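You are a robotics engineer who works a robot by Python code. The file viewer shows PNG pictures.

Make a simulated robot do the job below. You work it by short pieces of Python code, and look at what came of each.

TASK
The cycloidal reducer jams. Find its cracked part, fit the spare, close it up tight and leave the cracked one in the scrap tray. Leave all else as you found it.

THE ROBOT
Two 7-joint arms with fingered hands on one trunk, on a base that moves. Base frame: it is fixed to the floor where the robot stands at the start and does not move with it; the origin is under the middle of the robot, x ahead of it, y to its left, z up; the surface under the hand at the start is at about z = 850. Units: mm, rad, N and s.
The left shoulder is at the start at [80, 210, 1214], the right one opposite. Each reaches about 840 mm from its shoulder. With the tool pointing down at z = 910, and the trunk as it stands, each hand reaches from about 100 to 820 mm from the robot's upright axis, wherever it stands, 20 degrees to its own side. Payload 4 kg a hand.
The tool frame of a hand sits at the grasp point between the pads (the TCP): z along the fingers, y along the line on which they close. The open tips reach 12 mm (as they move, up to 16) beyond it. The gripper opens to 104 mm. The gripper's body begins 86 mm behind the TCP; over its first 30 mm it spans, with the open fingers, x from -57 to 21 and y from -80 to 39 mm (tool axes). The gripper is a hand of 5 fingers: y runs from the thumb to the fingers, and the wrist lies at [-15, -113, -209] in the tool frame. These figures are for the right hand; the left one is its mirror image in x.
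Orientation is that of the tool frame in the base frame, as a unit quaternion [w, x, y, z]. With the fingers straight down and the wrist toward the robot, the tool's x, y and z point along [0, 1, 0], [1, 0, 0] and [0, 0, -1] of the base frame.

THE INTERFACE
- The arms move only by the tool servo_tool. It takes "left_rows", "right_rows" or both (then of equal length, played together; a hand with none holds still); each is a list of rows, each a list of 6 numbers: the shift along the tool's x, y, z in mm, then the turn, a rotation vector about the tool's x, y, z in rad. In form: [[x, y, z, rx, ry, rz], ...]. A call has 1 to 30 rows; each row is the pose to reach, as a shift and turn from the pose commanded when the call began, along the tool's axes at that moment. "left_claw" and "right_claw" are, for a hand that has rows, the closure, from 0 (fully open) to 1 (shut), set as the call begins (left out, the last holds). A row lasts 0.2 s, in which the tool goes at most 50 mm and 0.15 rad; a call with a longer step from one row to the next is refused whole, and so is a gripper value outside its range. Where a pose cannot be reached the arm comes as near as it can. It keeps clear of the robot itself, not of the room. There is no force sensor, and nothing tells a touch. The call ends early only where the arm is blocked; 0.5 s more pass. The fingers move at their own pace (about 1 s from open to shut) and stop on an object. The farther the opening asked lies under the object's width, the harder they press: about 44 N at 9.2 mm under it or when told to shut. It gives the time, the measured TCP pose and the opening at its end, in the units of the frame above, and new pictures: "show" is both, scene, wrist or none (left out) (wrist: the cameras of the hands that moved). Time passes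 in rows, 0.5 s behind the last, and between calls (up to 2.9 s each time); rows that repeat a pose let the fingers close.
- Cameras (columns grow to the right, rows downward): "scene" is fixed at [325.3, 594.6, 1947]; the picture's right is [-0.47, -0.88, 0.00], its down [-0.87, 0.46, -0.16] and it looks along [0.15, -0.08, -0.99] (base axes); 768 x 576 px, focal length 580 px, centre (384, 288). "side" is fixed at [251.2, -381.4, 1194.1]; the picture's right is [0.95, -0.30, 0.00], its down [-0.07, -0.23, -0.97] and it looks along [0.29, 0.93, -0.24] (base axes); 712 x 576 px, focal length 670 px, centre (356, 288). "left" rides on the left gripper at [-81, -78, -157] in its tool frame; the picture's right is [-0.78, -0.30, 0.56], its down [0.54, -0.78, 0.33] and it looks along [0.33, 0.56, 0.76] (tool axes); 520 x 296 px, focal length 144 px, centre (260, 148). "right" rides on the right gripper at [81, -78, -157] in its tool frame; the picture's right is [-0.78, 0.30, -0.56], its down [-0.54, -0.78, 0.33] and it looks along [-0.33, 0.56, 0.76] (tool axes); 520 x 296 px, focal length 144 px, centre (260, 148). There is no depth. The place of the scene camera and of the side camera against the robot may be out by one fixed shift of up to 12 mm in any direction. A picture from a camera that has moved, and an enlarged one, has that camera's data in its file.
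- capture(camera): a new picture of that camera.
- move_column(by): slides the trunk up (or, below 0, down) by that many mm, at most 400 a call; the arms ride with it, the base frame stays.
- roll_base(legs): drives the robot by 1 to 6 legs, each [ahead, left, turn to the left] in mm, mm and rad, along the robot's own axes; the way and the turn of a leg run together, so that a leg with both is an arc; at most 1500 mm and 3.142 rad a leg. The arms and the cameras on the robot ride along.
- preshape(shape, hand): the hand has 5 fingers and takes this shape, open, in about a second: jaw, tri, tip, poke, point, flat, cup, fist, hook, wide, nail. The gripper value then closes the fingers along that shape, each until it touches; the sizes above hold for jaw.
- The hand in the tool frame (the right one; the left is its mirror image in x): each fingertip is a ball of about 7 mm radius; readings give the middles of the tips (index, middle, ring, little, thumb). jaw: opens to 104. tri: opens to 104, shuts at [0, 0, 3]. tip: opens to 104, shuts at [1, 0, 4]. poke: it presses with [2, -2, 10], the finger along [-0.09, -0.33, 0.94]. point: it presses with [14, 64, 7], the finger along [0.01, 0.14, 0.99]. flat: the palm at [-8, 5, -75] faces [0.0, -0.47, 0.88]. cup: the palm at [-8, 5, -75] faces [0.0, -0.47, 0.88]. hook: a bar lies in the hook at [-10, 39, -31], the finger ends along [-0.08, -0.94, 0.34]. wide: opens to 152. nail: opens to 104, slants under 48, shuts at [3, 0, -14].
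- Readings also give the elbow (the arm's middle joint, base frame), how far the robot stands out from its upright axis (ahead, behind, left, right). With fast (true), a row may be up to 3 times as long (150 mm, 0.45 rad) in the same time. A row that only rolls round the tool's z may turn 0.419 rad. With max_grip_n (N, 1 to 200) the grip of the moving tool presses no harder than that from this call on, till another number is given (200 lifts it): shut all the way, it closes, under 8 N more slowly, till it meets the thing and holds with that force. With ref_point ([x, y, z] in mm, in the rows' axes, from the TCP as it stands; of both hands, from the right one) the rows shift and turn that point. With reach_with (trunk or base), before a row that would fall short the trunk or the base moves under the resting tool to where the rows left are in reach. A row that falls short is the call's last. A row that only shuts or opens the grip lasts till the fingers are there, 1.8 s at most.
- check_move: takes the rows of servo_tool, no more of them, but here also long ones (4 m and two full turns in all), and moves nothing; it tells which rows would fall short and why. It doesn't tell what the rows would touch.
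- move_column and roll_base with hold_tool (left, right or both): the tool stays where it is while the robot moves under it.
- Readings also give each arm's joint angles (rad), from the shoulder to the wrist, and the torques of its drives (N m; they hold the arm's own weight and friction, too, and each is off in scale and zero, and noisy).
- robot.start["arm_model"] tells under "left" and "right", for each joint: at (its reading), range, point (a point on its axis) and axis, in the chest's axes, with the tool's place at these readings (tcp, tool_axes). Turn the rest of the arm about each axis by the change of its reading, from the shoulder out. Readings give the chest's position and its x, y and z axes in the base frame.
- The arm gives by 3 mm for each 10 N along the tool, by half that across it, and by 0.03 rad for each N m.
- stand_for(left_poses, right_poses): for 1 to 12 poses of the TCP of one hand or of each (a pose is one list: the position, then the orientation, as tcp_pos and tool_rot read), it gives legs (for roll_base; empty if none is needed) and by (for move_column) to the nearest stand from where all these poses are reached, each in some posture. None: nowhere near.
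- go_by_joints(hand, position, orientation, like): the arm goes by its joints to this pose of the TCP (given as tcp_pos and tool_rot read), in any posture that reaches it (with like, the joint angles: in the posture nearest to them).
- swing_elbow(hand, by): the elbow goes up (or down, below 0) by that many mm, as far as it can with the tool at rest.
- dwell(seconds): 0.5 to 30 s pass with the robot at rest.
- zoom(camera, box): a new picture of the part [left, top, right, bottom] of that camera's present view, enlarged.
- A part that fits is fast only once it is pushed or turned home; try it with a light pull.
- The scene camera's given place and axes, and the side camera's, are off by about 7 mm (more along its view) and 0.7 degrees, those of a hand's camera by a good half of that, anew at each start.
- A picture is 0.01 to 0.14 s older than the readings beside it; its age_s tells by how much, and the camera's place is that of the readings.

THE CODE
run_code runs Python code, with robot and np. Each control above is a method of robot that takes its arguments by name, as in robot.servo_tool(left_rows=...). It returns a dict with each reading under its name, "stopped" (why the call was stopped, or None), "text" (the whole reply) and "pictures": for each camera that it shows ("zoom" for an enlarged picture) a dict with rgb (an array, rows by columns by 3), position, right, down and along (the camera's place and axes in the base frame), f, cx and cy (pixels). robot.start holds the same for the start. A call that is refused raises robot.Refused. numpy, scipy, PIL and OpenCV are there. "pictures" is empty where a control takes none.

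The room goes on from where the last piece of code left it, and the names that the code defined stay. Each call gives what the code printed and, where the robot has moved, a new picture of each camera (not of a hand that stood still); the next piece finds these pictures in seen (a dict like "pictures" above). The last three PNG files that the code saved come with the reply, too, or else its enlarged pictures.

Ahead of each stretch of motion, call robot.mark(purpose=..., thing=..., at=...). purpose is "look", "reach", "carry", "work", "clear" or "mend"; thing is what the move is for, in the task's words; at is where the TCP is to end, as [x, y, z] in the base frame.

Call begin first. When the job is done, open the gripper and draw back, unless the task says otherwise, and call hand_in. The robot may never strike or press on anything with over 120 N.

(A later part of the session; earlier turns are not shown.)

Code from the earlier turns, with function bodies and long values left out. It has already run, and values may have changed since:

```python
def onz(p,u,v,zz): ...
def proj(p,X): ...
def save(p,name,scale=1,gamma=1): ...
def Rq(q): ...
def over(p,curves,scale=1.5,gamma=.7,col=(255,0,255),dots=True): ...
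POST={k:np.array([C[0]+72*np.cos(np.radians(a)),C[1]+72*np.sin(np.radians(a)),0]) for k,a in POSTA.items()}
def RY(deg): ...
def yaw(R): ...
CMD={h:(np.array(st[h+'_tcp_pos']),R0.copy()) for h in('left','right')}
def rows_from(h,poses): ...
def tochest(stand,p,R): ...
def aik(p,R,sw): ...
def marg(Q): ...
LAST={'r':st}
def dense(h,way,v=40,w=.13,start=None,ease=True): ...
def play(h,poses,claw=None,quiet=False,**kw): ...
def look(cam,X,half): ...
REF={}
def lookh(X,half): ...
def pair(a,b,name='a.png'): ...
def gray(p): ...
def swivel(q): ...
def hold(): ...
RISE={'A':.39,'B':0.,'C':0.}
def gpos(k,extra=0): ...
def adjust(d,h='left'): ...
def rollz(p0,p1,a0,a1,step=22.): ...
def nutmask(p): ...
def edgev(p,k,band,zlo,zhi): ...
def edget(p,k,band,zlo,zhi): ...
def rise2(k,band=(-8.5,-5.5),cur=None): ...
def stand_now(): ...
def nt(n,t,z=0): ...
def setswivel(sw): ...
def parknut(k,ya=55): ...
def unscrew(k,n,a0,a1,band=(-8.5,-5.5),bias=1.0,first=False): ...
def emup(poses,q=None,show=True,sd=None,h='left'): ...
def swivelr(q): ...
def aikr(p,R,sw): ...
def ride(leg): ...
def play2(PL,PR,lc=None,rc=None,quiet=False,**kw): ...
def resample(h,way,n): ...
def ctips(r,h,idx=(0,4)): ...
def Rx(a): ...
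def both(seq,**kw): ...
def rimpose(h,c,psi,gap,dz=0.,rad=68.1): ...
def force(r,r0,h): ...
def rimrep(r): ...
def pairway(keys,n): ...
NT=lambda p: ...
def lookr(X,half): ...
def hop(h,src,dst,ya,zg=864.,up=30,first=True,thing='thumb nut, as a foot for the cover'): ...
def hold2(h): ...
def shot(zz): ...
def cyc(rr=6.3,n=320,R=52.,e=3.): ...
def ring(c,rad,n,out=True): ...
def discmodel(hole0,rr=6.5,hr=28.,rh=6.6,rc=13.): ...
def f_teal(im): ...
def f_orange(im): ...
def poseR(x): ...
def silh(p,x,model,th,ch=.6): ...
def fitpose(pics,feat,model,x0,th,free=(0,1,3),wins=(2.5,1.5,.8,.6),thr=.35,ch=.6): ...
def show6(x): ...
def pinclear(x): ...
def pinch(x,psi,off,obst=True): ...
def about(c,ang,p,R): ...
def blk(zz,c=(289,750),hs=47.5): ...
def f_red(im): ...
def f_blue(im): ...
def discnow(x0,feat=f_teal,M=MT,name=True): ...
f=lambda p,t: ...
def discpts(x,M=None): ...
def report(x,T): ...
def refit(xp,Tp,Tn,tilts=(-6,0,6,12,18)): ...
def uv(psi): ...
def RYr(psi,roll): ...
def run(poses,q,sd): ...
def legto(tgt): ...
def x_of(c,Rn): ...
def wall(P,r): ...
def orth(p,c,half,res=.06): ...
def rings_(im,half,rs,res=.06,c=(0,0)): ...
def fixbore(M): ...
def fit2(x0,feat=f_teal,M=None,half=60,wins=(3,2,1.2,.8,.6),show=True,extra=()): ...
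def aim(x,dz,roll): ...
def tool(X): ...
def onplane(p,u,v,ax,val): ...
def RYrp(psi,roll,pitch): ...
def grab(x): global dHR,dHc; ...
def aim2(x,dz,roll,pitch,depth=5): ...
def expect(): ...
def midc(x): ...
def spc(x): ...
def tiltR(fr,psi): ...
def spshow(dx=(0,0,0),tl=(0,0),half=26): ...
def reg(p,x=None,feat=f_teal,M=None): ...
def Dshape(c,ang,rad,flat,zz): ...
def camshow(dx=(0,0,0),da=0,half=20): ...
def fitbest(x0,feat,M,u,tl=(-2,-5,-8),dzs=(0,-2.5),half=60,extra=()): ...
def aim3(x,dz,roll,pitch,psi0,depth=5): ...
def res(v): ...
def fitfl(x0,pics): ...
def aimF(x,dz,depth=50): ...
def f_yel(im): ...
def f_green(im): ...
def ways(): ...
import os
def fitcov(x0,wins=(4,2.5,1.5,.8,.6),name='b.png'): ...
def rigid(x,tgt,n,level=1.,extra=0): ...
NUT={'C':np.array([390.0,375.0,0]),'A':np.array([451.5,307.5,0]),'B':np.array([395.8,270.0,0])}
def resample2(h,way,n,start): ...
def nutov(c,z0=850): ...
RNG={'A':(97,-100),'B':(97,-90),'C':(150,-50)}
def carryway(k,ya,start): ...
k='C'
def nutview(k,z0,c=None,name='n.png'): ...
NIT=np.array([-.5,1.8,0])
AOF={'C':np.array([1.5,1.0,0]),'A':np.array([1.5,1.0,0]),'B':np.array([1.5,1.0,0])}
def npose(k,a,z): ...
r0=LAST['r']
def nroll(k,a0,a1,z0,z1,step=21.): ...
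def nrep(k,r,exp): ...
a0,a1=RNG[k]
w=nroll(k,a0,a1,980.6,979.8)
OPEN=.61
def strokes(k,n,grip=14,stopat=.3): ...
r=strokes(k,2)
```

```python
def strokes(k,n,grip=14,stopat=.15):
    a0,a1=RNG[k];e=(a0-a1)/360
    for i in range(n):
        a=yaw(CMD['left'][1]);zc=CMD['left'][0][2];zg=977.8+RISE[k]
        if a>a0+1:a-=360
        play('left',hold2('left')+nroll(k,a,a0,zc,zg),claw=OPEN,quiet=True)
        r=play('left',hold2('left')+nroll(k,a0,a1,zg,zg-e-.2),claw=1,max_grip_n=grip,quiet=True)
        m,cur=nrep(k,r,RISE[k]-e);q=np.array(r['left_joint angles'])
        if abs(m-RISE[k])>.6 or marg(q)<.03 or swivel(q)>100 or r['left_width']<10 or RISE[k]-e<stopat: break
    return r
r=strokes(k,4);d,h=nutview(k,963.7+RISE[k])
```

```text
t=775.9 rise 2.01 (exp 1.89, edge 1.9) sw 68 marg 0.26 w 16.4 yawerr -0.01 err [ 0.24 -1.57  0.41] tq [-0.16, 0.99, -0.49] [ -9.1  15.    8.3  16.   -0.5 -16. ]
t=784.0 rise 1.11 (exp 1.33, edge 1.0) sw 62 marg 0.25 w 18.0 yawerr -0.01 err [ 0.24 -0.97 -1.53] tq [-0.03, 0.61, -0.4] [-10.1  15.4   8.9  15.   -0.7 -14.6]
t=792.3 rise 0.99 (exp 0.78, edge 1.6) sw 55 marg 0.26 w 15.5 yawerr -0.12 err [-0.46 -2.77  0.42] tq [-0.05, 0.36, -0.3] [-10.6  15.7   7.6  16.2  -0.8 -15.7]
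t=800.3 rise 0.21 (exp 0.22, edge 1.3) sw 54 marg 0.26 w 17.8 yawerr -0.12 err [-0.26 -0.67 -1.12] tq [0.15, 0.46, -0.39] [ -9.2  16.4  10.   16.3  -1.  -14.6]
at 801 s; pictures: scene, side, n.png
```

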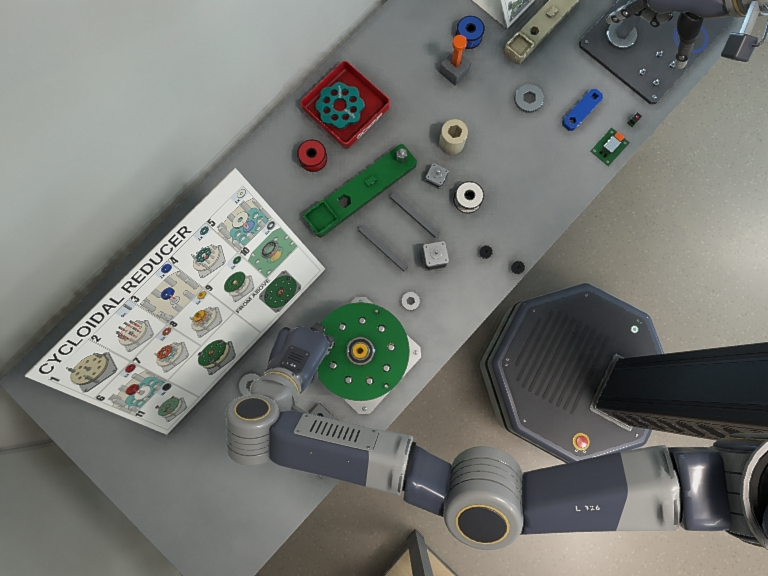

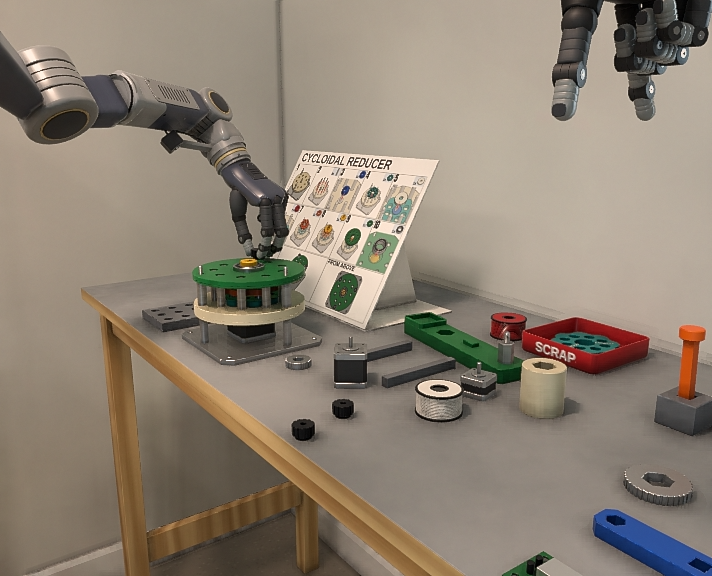

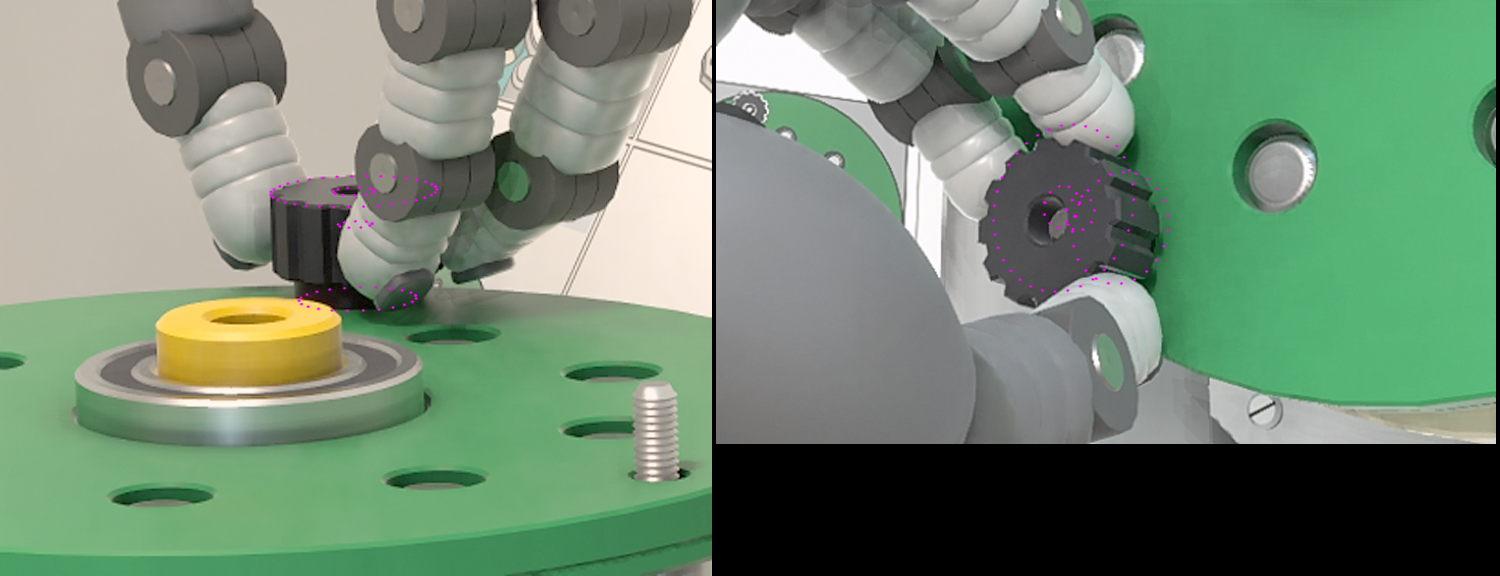

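```python
from scipy.ndimage import map_coordinates,gaussian_filter
def flute(k,show=None,N=12):
    """angle of the nut's flutes, against the hand and against the bench (mod 360/N)"""
    z=979.7+max(RISE[k],0);h=lookh(POST[k]+[0,0,z-3],17);g=gaussian_filter(np.log(h['rgb'].astype(float).max(2)+8),1.0)
    R=Rq(LAST['r']['left_tool_rot']);a=np.radians(np.arange(0,360,2.));U=np.outer(np.cos(a),R[:,0])+np.outer(np.sin(a),R[:,1]);U[:,2]=0
    S=lambda c,r:map_coordinates(g,(proj(h,c+U*r)-.5).T[::-1],order=1,mode='nearest')
    side=(U@(h['position']-POST[k])/np.linalg.norm((h['position']-POST[k])[:2]))>.1   # flank toward the camera hides nothing there
    best=None
    for dx in np.arange(-5,5.1,.25):
        for dy in np.arange(-5,5.1,.25):
            c=POST[k]+[dx,dy,z];v=(np.clip(S(c,12.7)-S(c,10.2),-.3,.9))[~side].mean()+(S(c,3.9)-S(c,2.6)).mean()
            if best is None or v>best[0]:best=(v,c)
    c=best[1];v=np.mean([S(c,r) for r in(11.,11.3,11.6)],0);v=np.clip(v-gaussian_filter(v,8,mode='wrap'),-.5,.5)*(~side)
    amp={n:np.mean(v*np.exp(1j*n*a)) for n in range(10,19)}
    if show: save(over(h,[c+U*11.3,c+U*3.2],1.6,gamma=.45),show)
    return c-POST[k],{n:round(abs(x),3) for n,x in amp.items()},amp,h
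o,am,amp,h=flute(k,'h.png');print(o,am,{n:round(np.degrees(np.angle(x))/n,1) for n,x in amp.items()})
save(REF['sC'],'sC.png',gamma=.45)
```

```text
[  2.5    2.25 979.92] {10: np.float64(0.044), 11: np.float64(0.087), 12: np.float64(0.081), 13: np.float64(0.03), 14: np.float64(0.008), 15: np.float64(0.014), 16: np.float64(0.028), 17: np.float64(0.022), 18: np.float64(0.025)} {10: np.float64(1.3), 11: np.float64(2.2), 12: np.float64(4.8), 13: np.float64(6.1), 14: np.float64(2.3), 15: np.float64(-6.1), 16: np.float64(-2.7), 17: np.float64(3.2), 18: np.float64(9.3)}
at 803 s; pictures: h.png, sC.png
```

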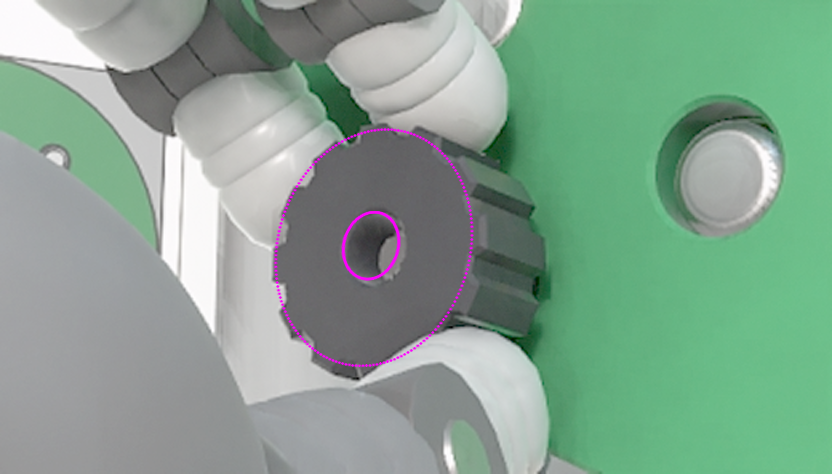

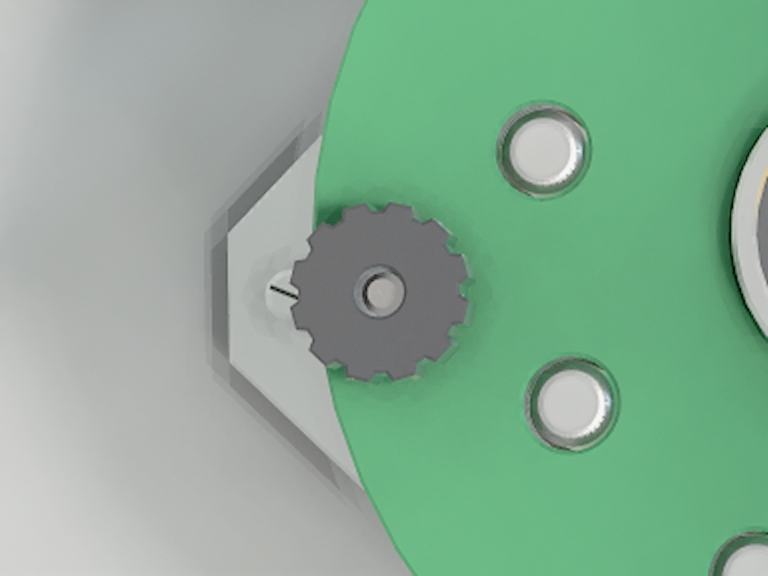

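```python
def ph(k,show=None):
    o,am,amp,h=flute(k,show);return np.degrees(np.angle(amp[12]))/12,abs(amp[12]),h
def home(k,astart,first,grip=20,step=18,nmax=8,regrip=True):
    a=yaw(CMD['left'][1]);zc=CMD['left'][0][2];zg=977.9
    if regrip:
        play('left',hold2('left')+nroll(k,a,astart,zc,zg),claw=OPEN,quiet=True)
        r=play('left',hold2('left'),claw=1,max_grip_n=grip,quiet=True);a=astart
    p0,am,h=ph(k);ims=[h];print('start phase %.1f amp %.2f'%(p0,am),np.array(LAST['r']['left_fingertips'])[[0,1,4],:2].ravel(),LAST['r']['left_joint torques'][4:])
    for i in range(nmax):
        da=first if i==0 else step
        if a-da<RNG[k][1]-2:break
        r=play('left',nroll(k,a,a-da,zg,zg,step=15),quiet=True);a-=da
        p,am,h=ph(k);ims.append(h);sl=(p-p0+22)%30-22;R=Rq(r['left_tool_rot'])
        print('yaw %.0f phase %.1f slip %.1f amp %.2f yawerr %.2f w %.1f'%(a,p,sl,am,yaw(R)-yaw(CMD['left'][1]),r['left_width']),np.array(r['left_fingertips'])[[0,1,4],:2].ravel(),r['left_joint torques'][4:])
        if abs(sl)>7 or r['left_width']<10:break
    T=[over(h,[],1,gamma=.45)[:,110:410] for h in ims[-8:]];T+=[T[0]*0]*(-len(T)%4)
    save(np.vstack([np.hstack(T[i:i+4]) for i in range(0,len(T),4)]),'h.png');return r
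r=home(k,130,50)
```

```text
start phase 5.7 amp 0.05 [ -8.7  14.3   9.1  14.8   0.4 -16.8] [-0.38, -0.21, -0.09]
yaw 80 phase 3.3 slip -2.4 amp 0.10 yawerr 0.24 w 14.1 [ -9.7  13.6   9.1  14.8  -0.8 -17.3] [-0.43, 0.05, -0.16]
yaw 62 phase 4.4 slip -1.3 amp 0.10 yawerr 0.23 w 13.7 [ -9.5  13.5   9.1  14.8  -0.8 -17.3] [-0.72, 0.16, -0.19]
yaw 44 phase 5.4 slip -0.3 amp 0.09 yawerr 0.21 w 13.7 [ -9.5  13.5   9.1  14.8  -0.8 -17.3] [-0.68, 0.18, -0.28]
yaw 26 phase 2.5 slip -3.2 amp 0.12 yawerr 0.40 w 13.9 [ -8.4  14.7   7.6  14.5   0.2 -16.8] [-0.35, 0.13, -0.25]
yaw 8 phase -0.4 slip -6.0 amp 0.13 yawerr 0.19 w 13.9 [ -8.4  14.7   7.6  14.5  -0.9 -16.7] [-0.24, -0.05, -0.34]
yaw -10 phase -5.0 slip -10.7 amp 0.11 yawerr 0.51 w 13.9 [ -9.5  15.2   9.4  13.6  -2.2 -16.6] [-0.05, 0.31, -0.39]
at 825 s; pictures: scene, left, side, h.png
```

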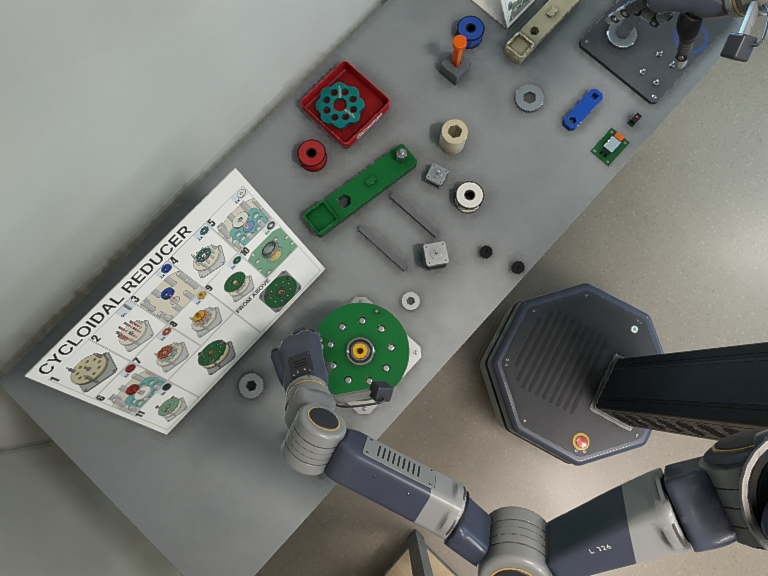

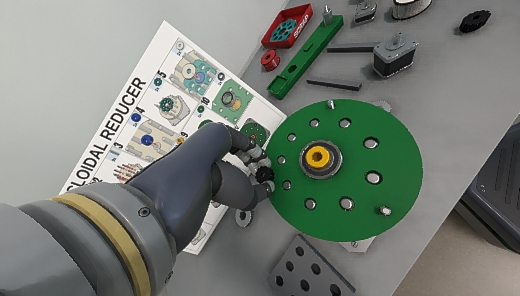

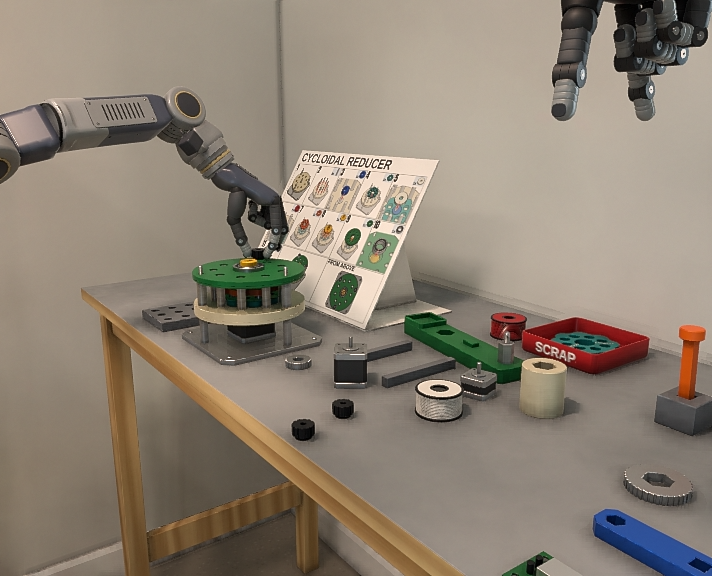

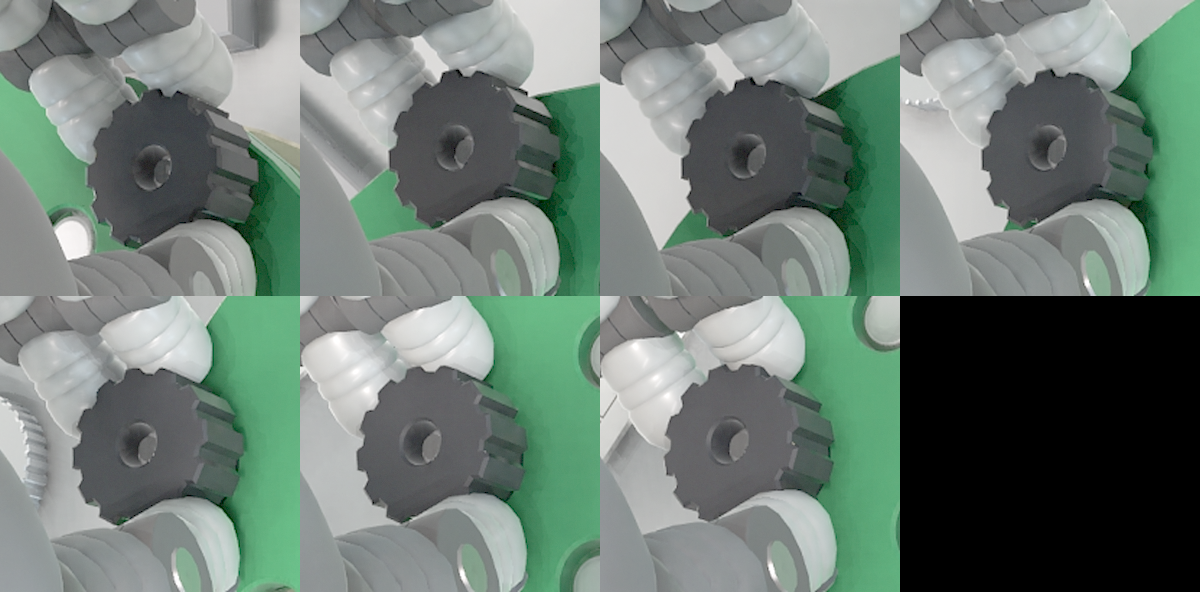

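```python
r=home(k,None,18,regrip=False,nmax=2)
RISE[k]=0;m,cur=nrep(k,r,0.)
```

```text
start phase -2.8 amp 0.11 [ -9.5  15.2   9.4  13.6  -2.2 -16.6] [-0.05, 0.31, -0.39]
yaw -28 phase -5.7 slip -2.9 amp 0.10 yawerr 0.77 w 13.9 [ -8.8  13.7  10.2  14.3   1.2 -16.5] [-0.07, -0.09, -0.56]
yaw -46 phase 9.6 slip -17.7 amp 0.02 yawerr -0.06 w 6.4 [-7.6 10.9 10.3  7.2  8.4  3.7] [-1.52, -1.32, 0.05]
t=832.4 rise -0.26 (exp 0.00, edge 1.2) sw 56 marg 0.36 w 6.4 yawerr -0.06 err [ 6.95 -2.01  0.9 ] tq [-1.52, -1.32, 0.05] [-7.6 10.9 10.3  7.2  8.4  3.7]
at 834 s; pictures: scene, left, side, h.png
```

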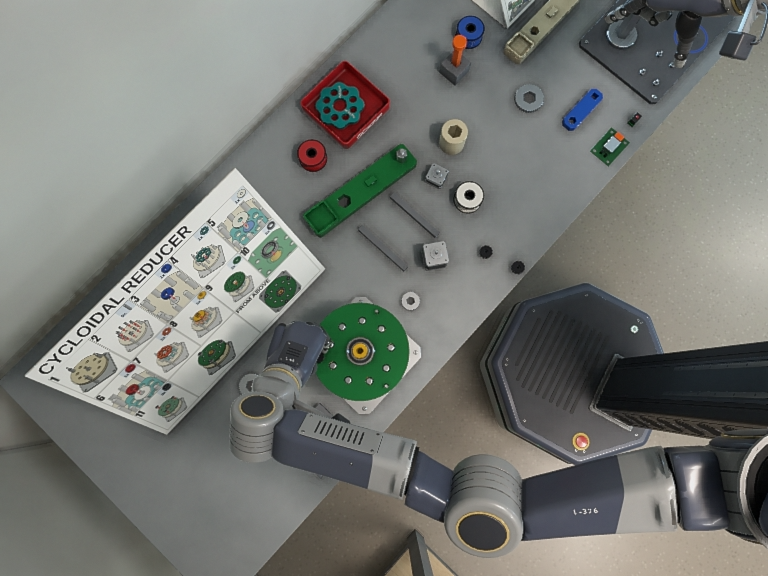

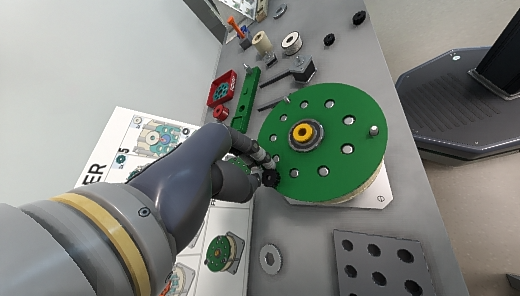

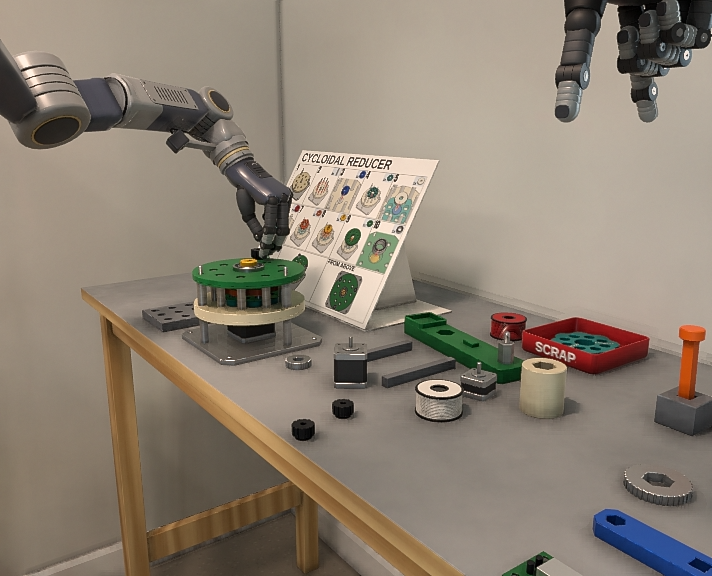

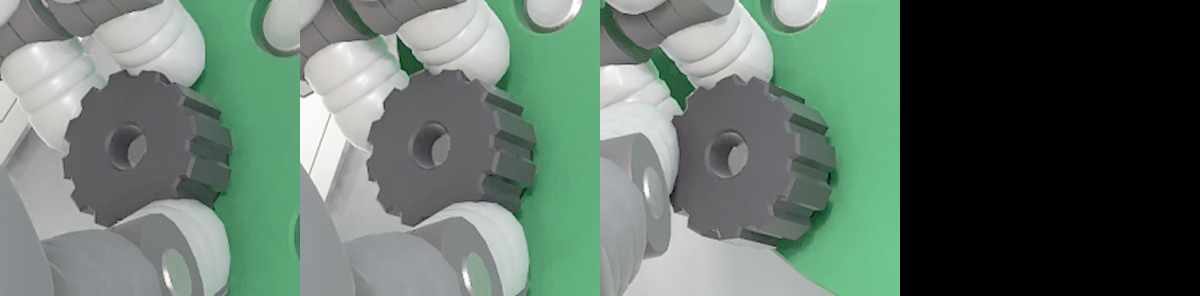

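```python
robot.mark(purpose='clear',thing='thumb nut of the reducer',at=list(map(float,POST[k]+[0,0,1008])))
pH,RH=CMD['left'];w=dense('left',[(pH+[0,0,14],RH),(pH+[0,-4,30],RY(-40))],v=[8,14]);emup(w)
r=play('left',hold2('left')+w,claw=.55);print(r['left_fingertips'])
def seat(k,name='n.png'):
    ref=REF['d'+k];d=look('side',POST[k]+[0,0,972],24)
    # both pictures resampled on the upright plane through the stud
    u=ref['right']*[1,1,0];u/=np.linalg.norm(u);xs=np.arange(-18,18,.1);zs=np.arange(986,956,-.1)
    X=POST[k]+xs[None,:,None]*u+zs[:,None,None]*np.array([0,0,1.])
    W=lambda p:np.stack([map_coordinates(p['rgb'][...,c].astype(float),np.moveaxis(proj(p,X)-.5,-1,0)[::-1],order=1,mode='nearest') for c in range(3)],-1)
    A,B=W(ref),W(d);g=lambda I:(255*(I/255)**.5).astype(np.uint8)
    save(np.hstack([g(A),g(B),g(np.stack([A[...,1],B[...,1],B[...,1]],-1))]),name,scale=1.3);return A,B,xs,zs
A,B,xs,zs=seat(k)
```

```text
left rows 4 ok True min margin 0.33 (j4 row 0) min|q6| 1.51 end [ 0.67  1.25 -1.02  0.58  1.59 -1.51 -1.47] sw 55 elbow [ 113.  562. 1202.]
t=836.5 left tcp [ 417.6  673.6 1006.5] yaw -39.7 err [-0.75  0.99 -1.4 ] rot err deg [0.1  0.05 0.31] w 47.5 stopped None
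[[-7.8, 31.7, 4.2], [7.6, 30.1, 3.8], [25.3, -7.1, -56.2], [36.2, -8.3, -62.4], [-0.5, -32.5, 3.8]]
at 837 s; pictures: scene, left, side, n.png
```

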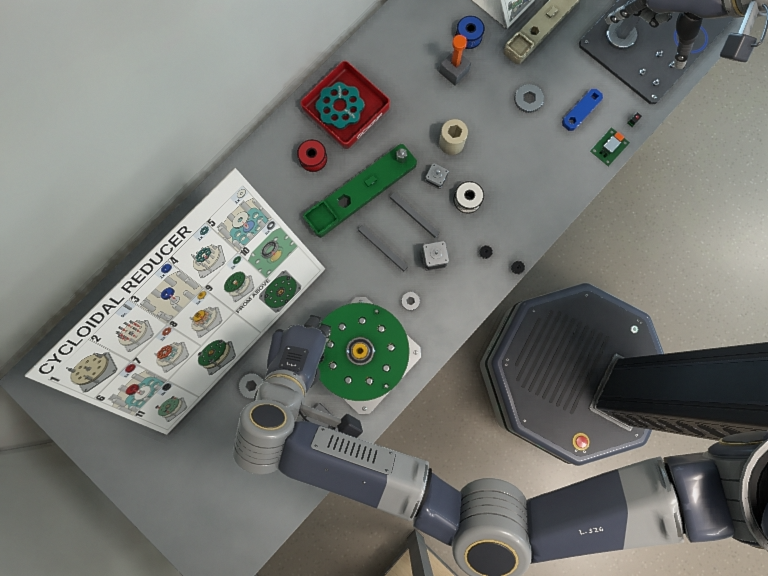

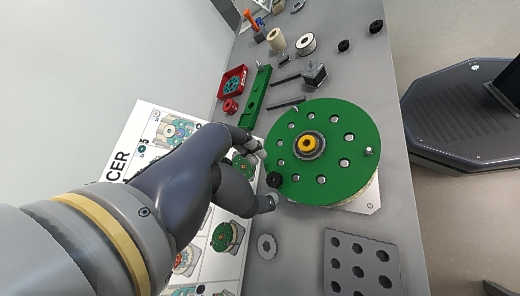

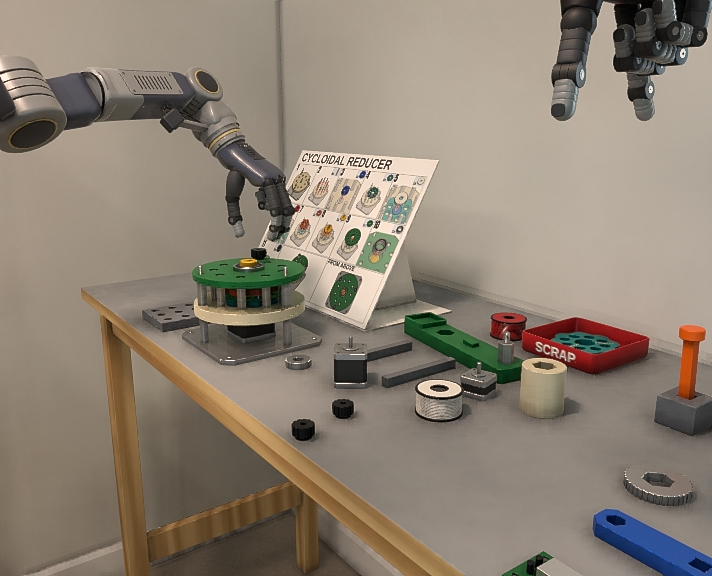

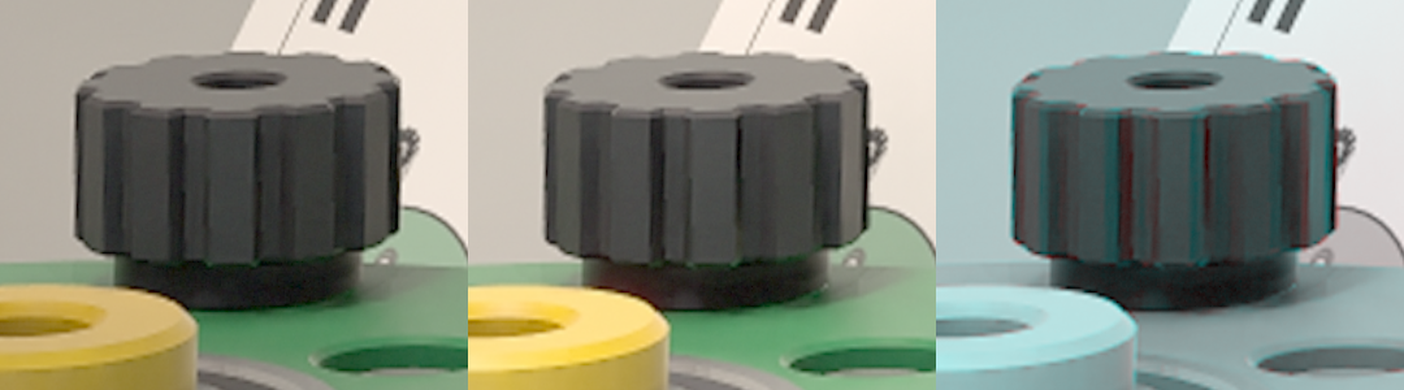

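```python
from scipy.optimize import minimize
def shiftof(A,B,xs,zs,xr,zr):
    a=np.log(A.mean(2)+8);b=np.log(B.mean(2)+8);a=gaussian_filter(a,1.5);b=gaussian_filter(b,1.5)
    I,J=np.meshgrid(np.where((zs>zr[0])&(zs<zr[1]))[0],np.where((xs>xr[0])&(xs<xr[1]))[0],indexing='ij');t=a[I,J];t=(t-t.mean())/t.std()
    def f(v):
        s=map_coordinates(b,[I+v[1],J+v[0]],order=3,mode='nearest');return -np.mean(t*(s-s.mean())/s.std())
    o=minimize(f,[0.,0.],method='Nelder-Mead',options=dict(initial_simplex=[[0,0],[2,0],[0,2]],xatol=.01,fatol=1e-7));return round(o.x[0]*.1,3),round(-o.x[1]*.1,3),round(-o.fun,3)
for i in range(3):
    A,B,xs,zs=seat(k,'tmp.png');print('bore',shiftof(A,B,xs,zs,(-5,5.5),(978.4,981.2)),'poster',shiftof(A,B,xs,zs,(5,12),(983,985.8)),'hub',shiftof(A,B,xs,zs,(-17.5,-10),(958,965)),'flutes',shiftof(A,B,xs,zs,(-6,6),(968,976)))
os.remove('tmp.png')
```

```text
bore (np.float64(0.001), np.float64(-0.03), np.float64(0.997)) poster (np.float64(0.002), np.float64(-0.001), np.float64(1.0)) hub (np.float64(0.09), np.float64(-0.102), np.float64(0.96)) flutes (np.float64(0.975), np.float64(0.33), np.float64(0.957))
bore (np.float64(0.008), np.float64(-0.03), np.float64(0.997)) poster (np.float64(0.001), np.float64(-0.001), np.float64(1.0)) hub (np.float64(0.094), np.float64(-0.102), np.float64(0.96)) flutes (np.float64(0.975), np.float64(0.274), np.float64(0.956))
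bore (np.float64(0.002), np.float64(-0.03), np.float64(0.997)) poster (np.float64(0.002), np.float64(-0.001), np.float64(1.0)) hub (np.float64(0.093), np.float64(-0.102), np.float64(0.96)) flutes (np.float64(0.977), np.float64(0.311), np.float64(0.956))
at 843 s; pictures: 810_zoom.png, 811_zoom.png, 812_zoom.png
```

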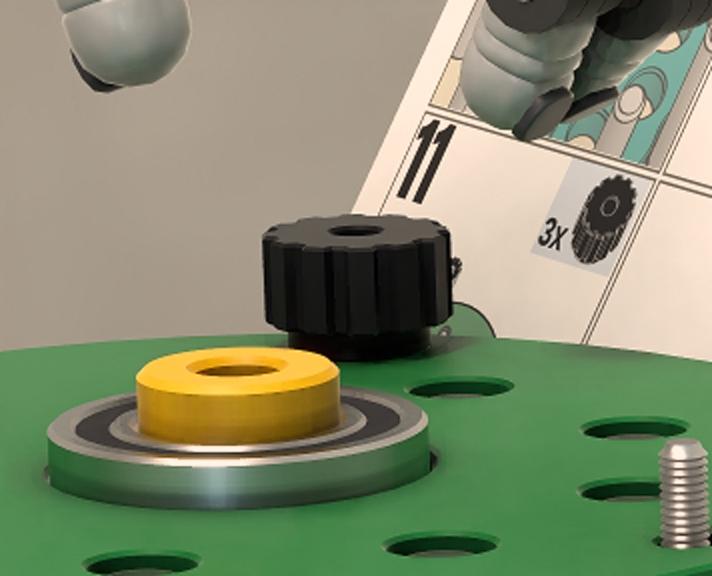

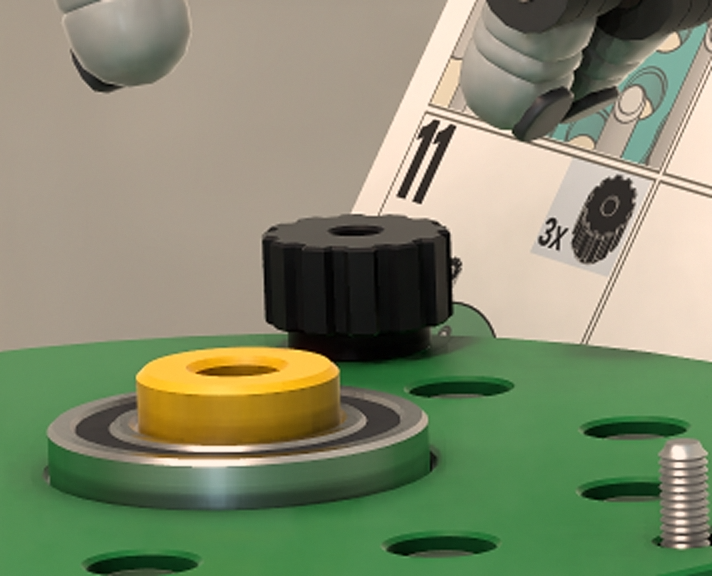

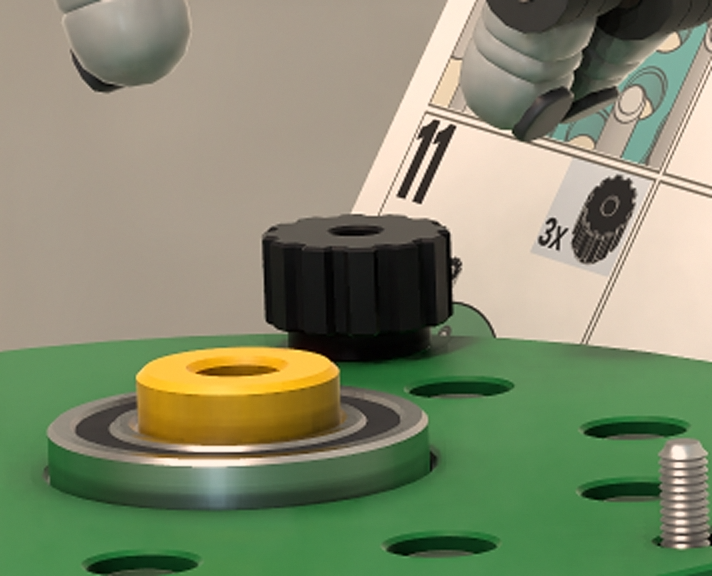

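```python
def fetchway(k,ya):
    p0,R0=CMD['left'];n=NUT[k];u=(n-p0)*[1,1,0];u/=np.linalg.norm(u);a=yaw(R0)
    mid=p0*[1,1,0]+u*((470-p0[1])/u[1])
    return dense('left',[(mid+[0,0,1008],RY(a+(ya-a)*.55)),(n-u*20+[0,0,925],RY(ya-4)),(n+[0,0,885],RY(ya)),(n+[0,0,864],RY(ya))],v=[36,40,28,9],w=.14)
k='B';ya=60
w1=fetchway(k,ya);q=emup(w1);w2=carryway(k,ya,w1[-1]);q=emup(w2,q);q=emup(nroll(k,97,-90,981,980),q);q=emup(nroll(k,-90,97,981,980),q)
print(robot.check_move(left_rows=rows_from('left',w1))['text'][:600])
```

```text
left rows 17 ok True min margin 0.16 (j6 row 12) min|q6| 1.24 end [ 0.14  0.38 -1.39  1.61 -0.27 -1.76  1.65] sw 26 elbow [ 104.  376. 1025.]
left rows 15 ok True min margin 0.05 (j6 row 10) min|q6| 1.78 end [ 0.77  0.63 -1.03  1.74 -0.1  -1.92  1.29] sw 32 elbow [  57.  459. 1057.]
left rows 10 ok True min margin 0.13 (j6 row 9) min|q6| 1.29 end [ 0.79  1.2  -1.27  0.84  1.65 -1.87 -2.06] sw 65 elbow [  75.  566. 1190.]
left rows 10 ok True min margin 0.11 (j6 row 9) min|q6| 1.21 end [ 0.84  0.68 -1.17  1.72 -0.01 -1.89  1.39] sw 37 elbow [  46.  475. 1067.]
every row is in reach
left fingertips at the last pose, as now bent (base frame): [[420.0, 293.0, 859.0], [405.0, 300.0, 859.0], [372.0, 276.0, 919.0], [362.0, 281.0, 925.0], [382.0, 242.0, 860.0]]
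at 845 s; pictures: scene, side
```

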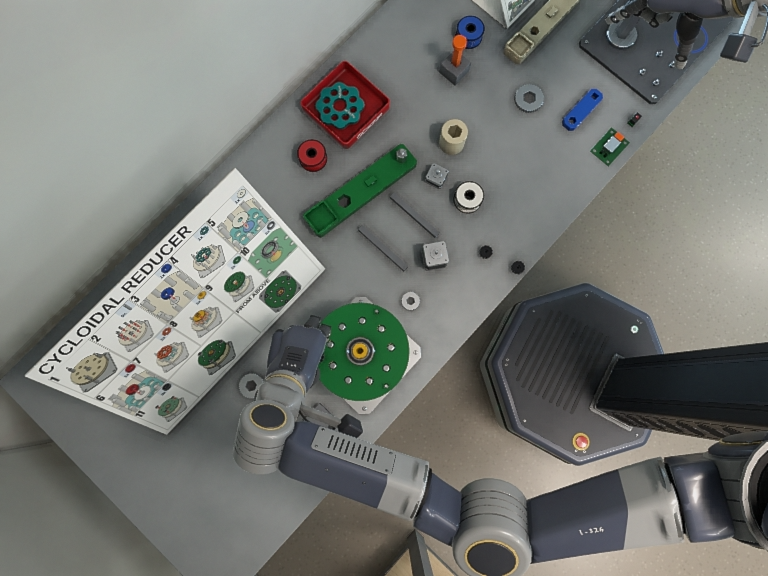

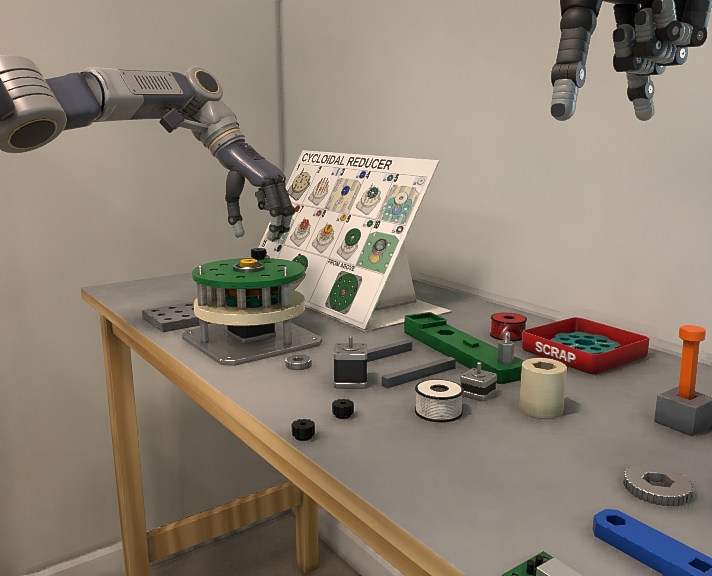

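```python
for sw in(70,80):
  for ya in(45,):
    Q,E=aik(*tochest(stand_now(),*CMD['left']),np.radians([sw]));q0=[x for x in Q[0] if x[5]<0 and x[1]>0][0]
    w1=fetchway(k,ya);q=emup(w1,q0);w2=carryway(k,ya,w1[-1]);q=emup(w2,q);q=emup(nroll(k,97,-90,981,980),q);q=emup(nroll(k,-90,97,981,980),q);print()
```

```text
left rows 16 ok True min margin 0.31 (j6 row 11) min|q6| 0.95 end [ 0.34  0.62 -1.79  1.7  -0.04 -1.63  1.68] sw 47 elbow [ 129.  444. 1063.]
left rows 16 ok True min margin 0.08 (j6 row 12) min|q6| 1.64 end [ 0.91  0.89 -1.37  1.74  0.23 -1.9   1.58] sw 52 elbow [  35.  522. 1113.]
left rows 10 ok True min margin 0.25 (j6 row 0) min|q6| 0.89 end [ 0.81  1.32 -1.55  0.84  1.93 -1.75 -2.09] sw 83 elbow [  71.  580. 1231.]
left rows 10 ok True min margin 0.18 (j6 row 9) min|q6| 0.80 end [ 0.94  1.03 -1.55  1.72  0.41 -1.82  1.75] sw 65 elbow [  31.  549. 1152.]

left rows 16 ok True min margin 0.34 (j6 row 11) min|q6| 0.71 end [ 0.25  0.83 -1.91  1.7   0.17 -1.61  1.9 ] sw 64 elbow [ 176.  470. 1108.]
left rows 16 ok True min margin 0.17 (j6 row 13) min|q6| 1.63 end [ 0.94  1.12 -1.58  1.74  0.5  -1.82  1.8 ] sw 70 elbow [  31.  562. 1175.]
left rows 10 ok True min margin 0.32 (j6 row 9) min|q6| 0.58 end [ 0.8   1.39 -1.7   0.84  2.07 -1.69 -2.12] sw 92 elbow [  73.  584. 1253.]
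left rows 10 ok True min margin 0.31 (j6 row 9) min|q6| 0.52 end [ 0.92  1.28 -1.76  1.72  0.67 -1.69  1.97] sw 84 elbow [  39.  580. 1224.]
at 845 s; pictures: none, as the robot has not moved
```

```python
robot.mark(purpose='reach',thing='thumb nut of the reducer',at=list(map(float,NUT[k]+[0,0,864])))
setswivel(76);ya=45
w1=fetchway(k,ya)
r=play('left',w1,claw=.57);print(r['left_fingertips'],swivel(np.array(r['left_joint angles'])))
d=look('side',NUT[k]+[0,0,864],26);h=lookh(NUT[k]+[0,0,864],24)
pair(over(d,nutov(NUT[k]),1,gamma=.6),over(h,nutov(NUT[k]),1.5,gamma=.6),'n.png')
```

```text
elbow by 39 -> swivel 77
t=850.1 left tcp [398.1 269.9 864.7] yaw 45.1 err [ 2.3 -0.1  0.7] rot err deg [-0.04 -0.11  0.08] w 45.1 stopped None
[[-7.1, 30.1, 3.9], [9.4, 29.9, 3.8], [25.3, -7.1, -56.2], [36.2, -8.3, -62.4], [-0.5, -29.6, 3.0]] 55.34876453138113
at 851 s; pictures: scene, left, side, n.png
```

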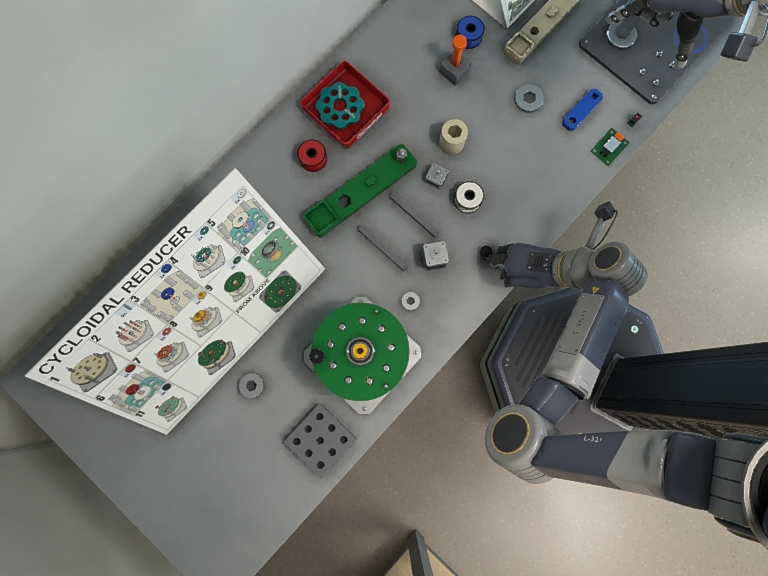

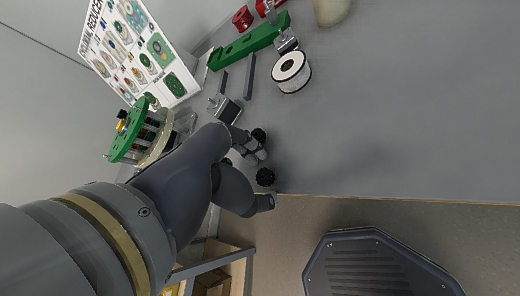

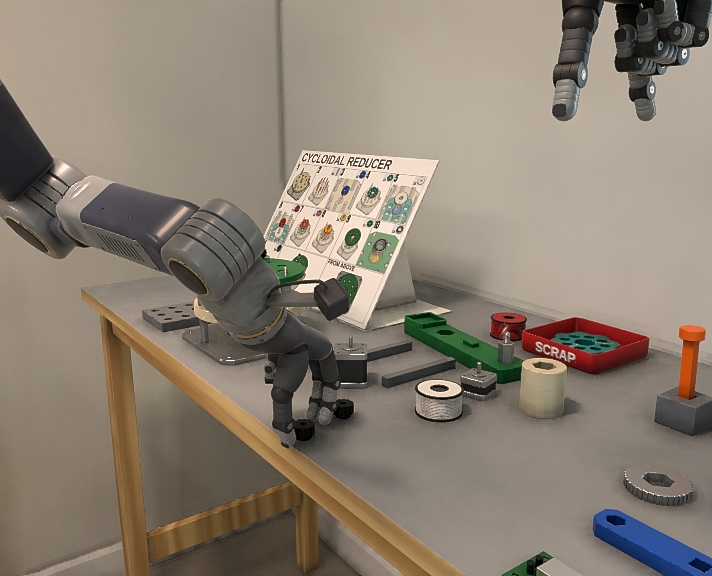

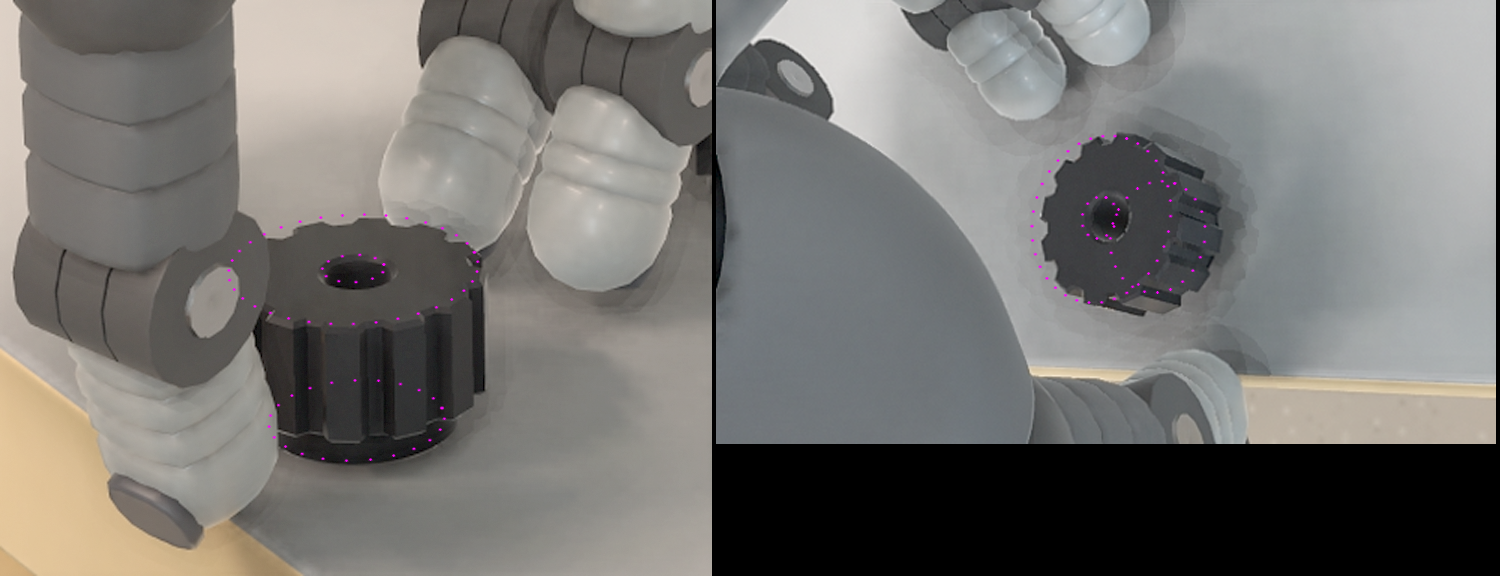

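```python
def intool(X): r=LAST['r'];return Rq(r['left_tool_rot']).T@(X-np.array(r['left_tcp_pos']))
print(intool(onz(h,261.3,144.7,866)), intool(NUT[k]+[0,0,866]))
```

```text
[ 0.33 -2.21 -1.3 ] [ 1.7  -1.55 -1.3 ]
at 851 s; pictures: none, as the robot has not moved
```

```python
pH,RH=CMD['left'];g=(pH+RH@np.array([-2.7,-1.2,0]),RH)
r=play('left',[g,g,g,g,g],claw=1,max_grip_n=12);print(r['left_fingertips'])
assert r['left_width']>15
```

```text
t=854.0 left tcp [398.4 266.7 864.4] yaw 45.1 err [ 1.54 -0.54  0.4 ] rot err deg [-0.04 -0.11  0.08] w 16.0 stopped None
[[-8.2, 10.5, 4.8], [8.7, 14.5, 3.6], [25.3, -7.1, -56.2], [36.2, -8.3, -62.4], [-0.2, -20.9, 3.4]]
at 854 s; pictures: scene, left, side
```

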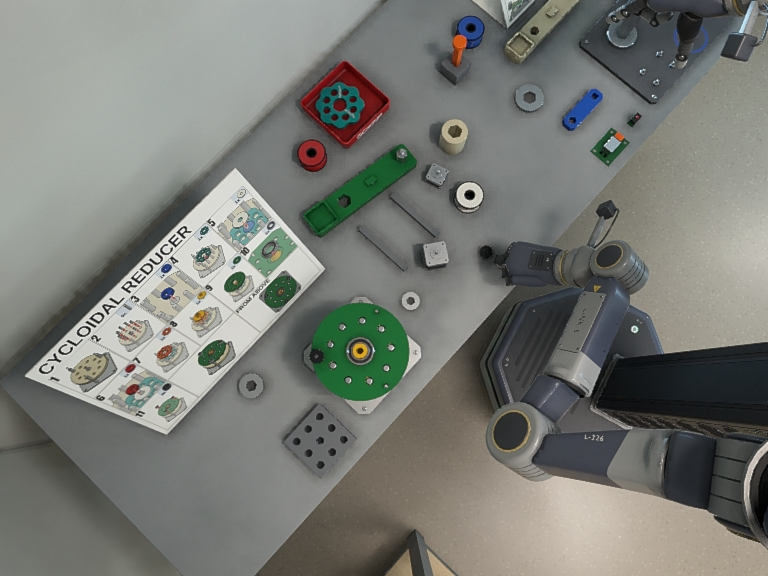

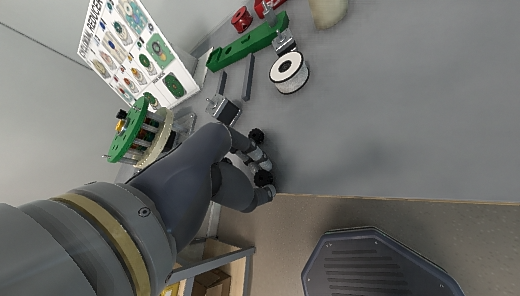

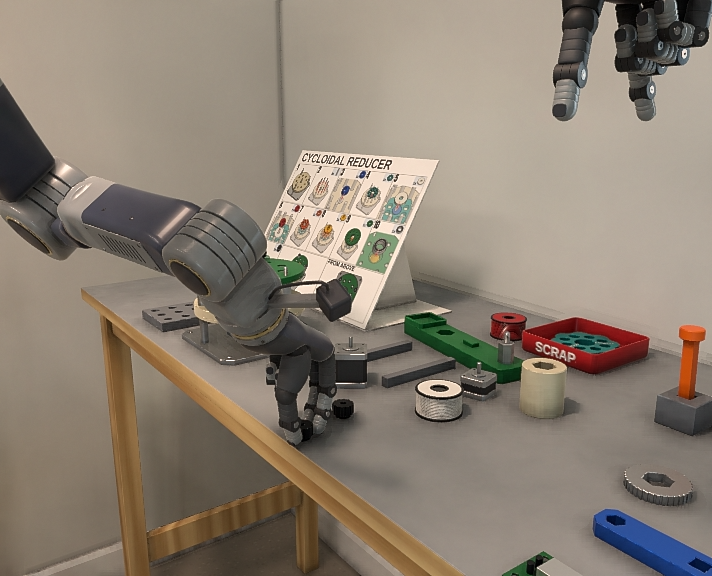

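```python
d=look('side',NUT[k]+[0,0,862],26);h=lookh(NUT[k]+[0,0,862],24)
pair(over(d,nutov(NUT[k]),1,gamma=.6),over(h,nutov(NUT[k]),1.5,gamma=.6),'n.png')
```

```text
at 856 s; pictures: n.png
```

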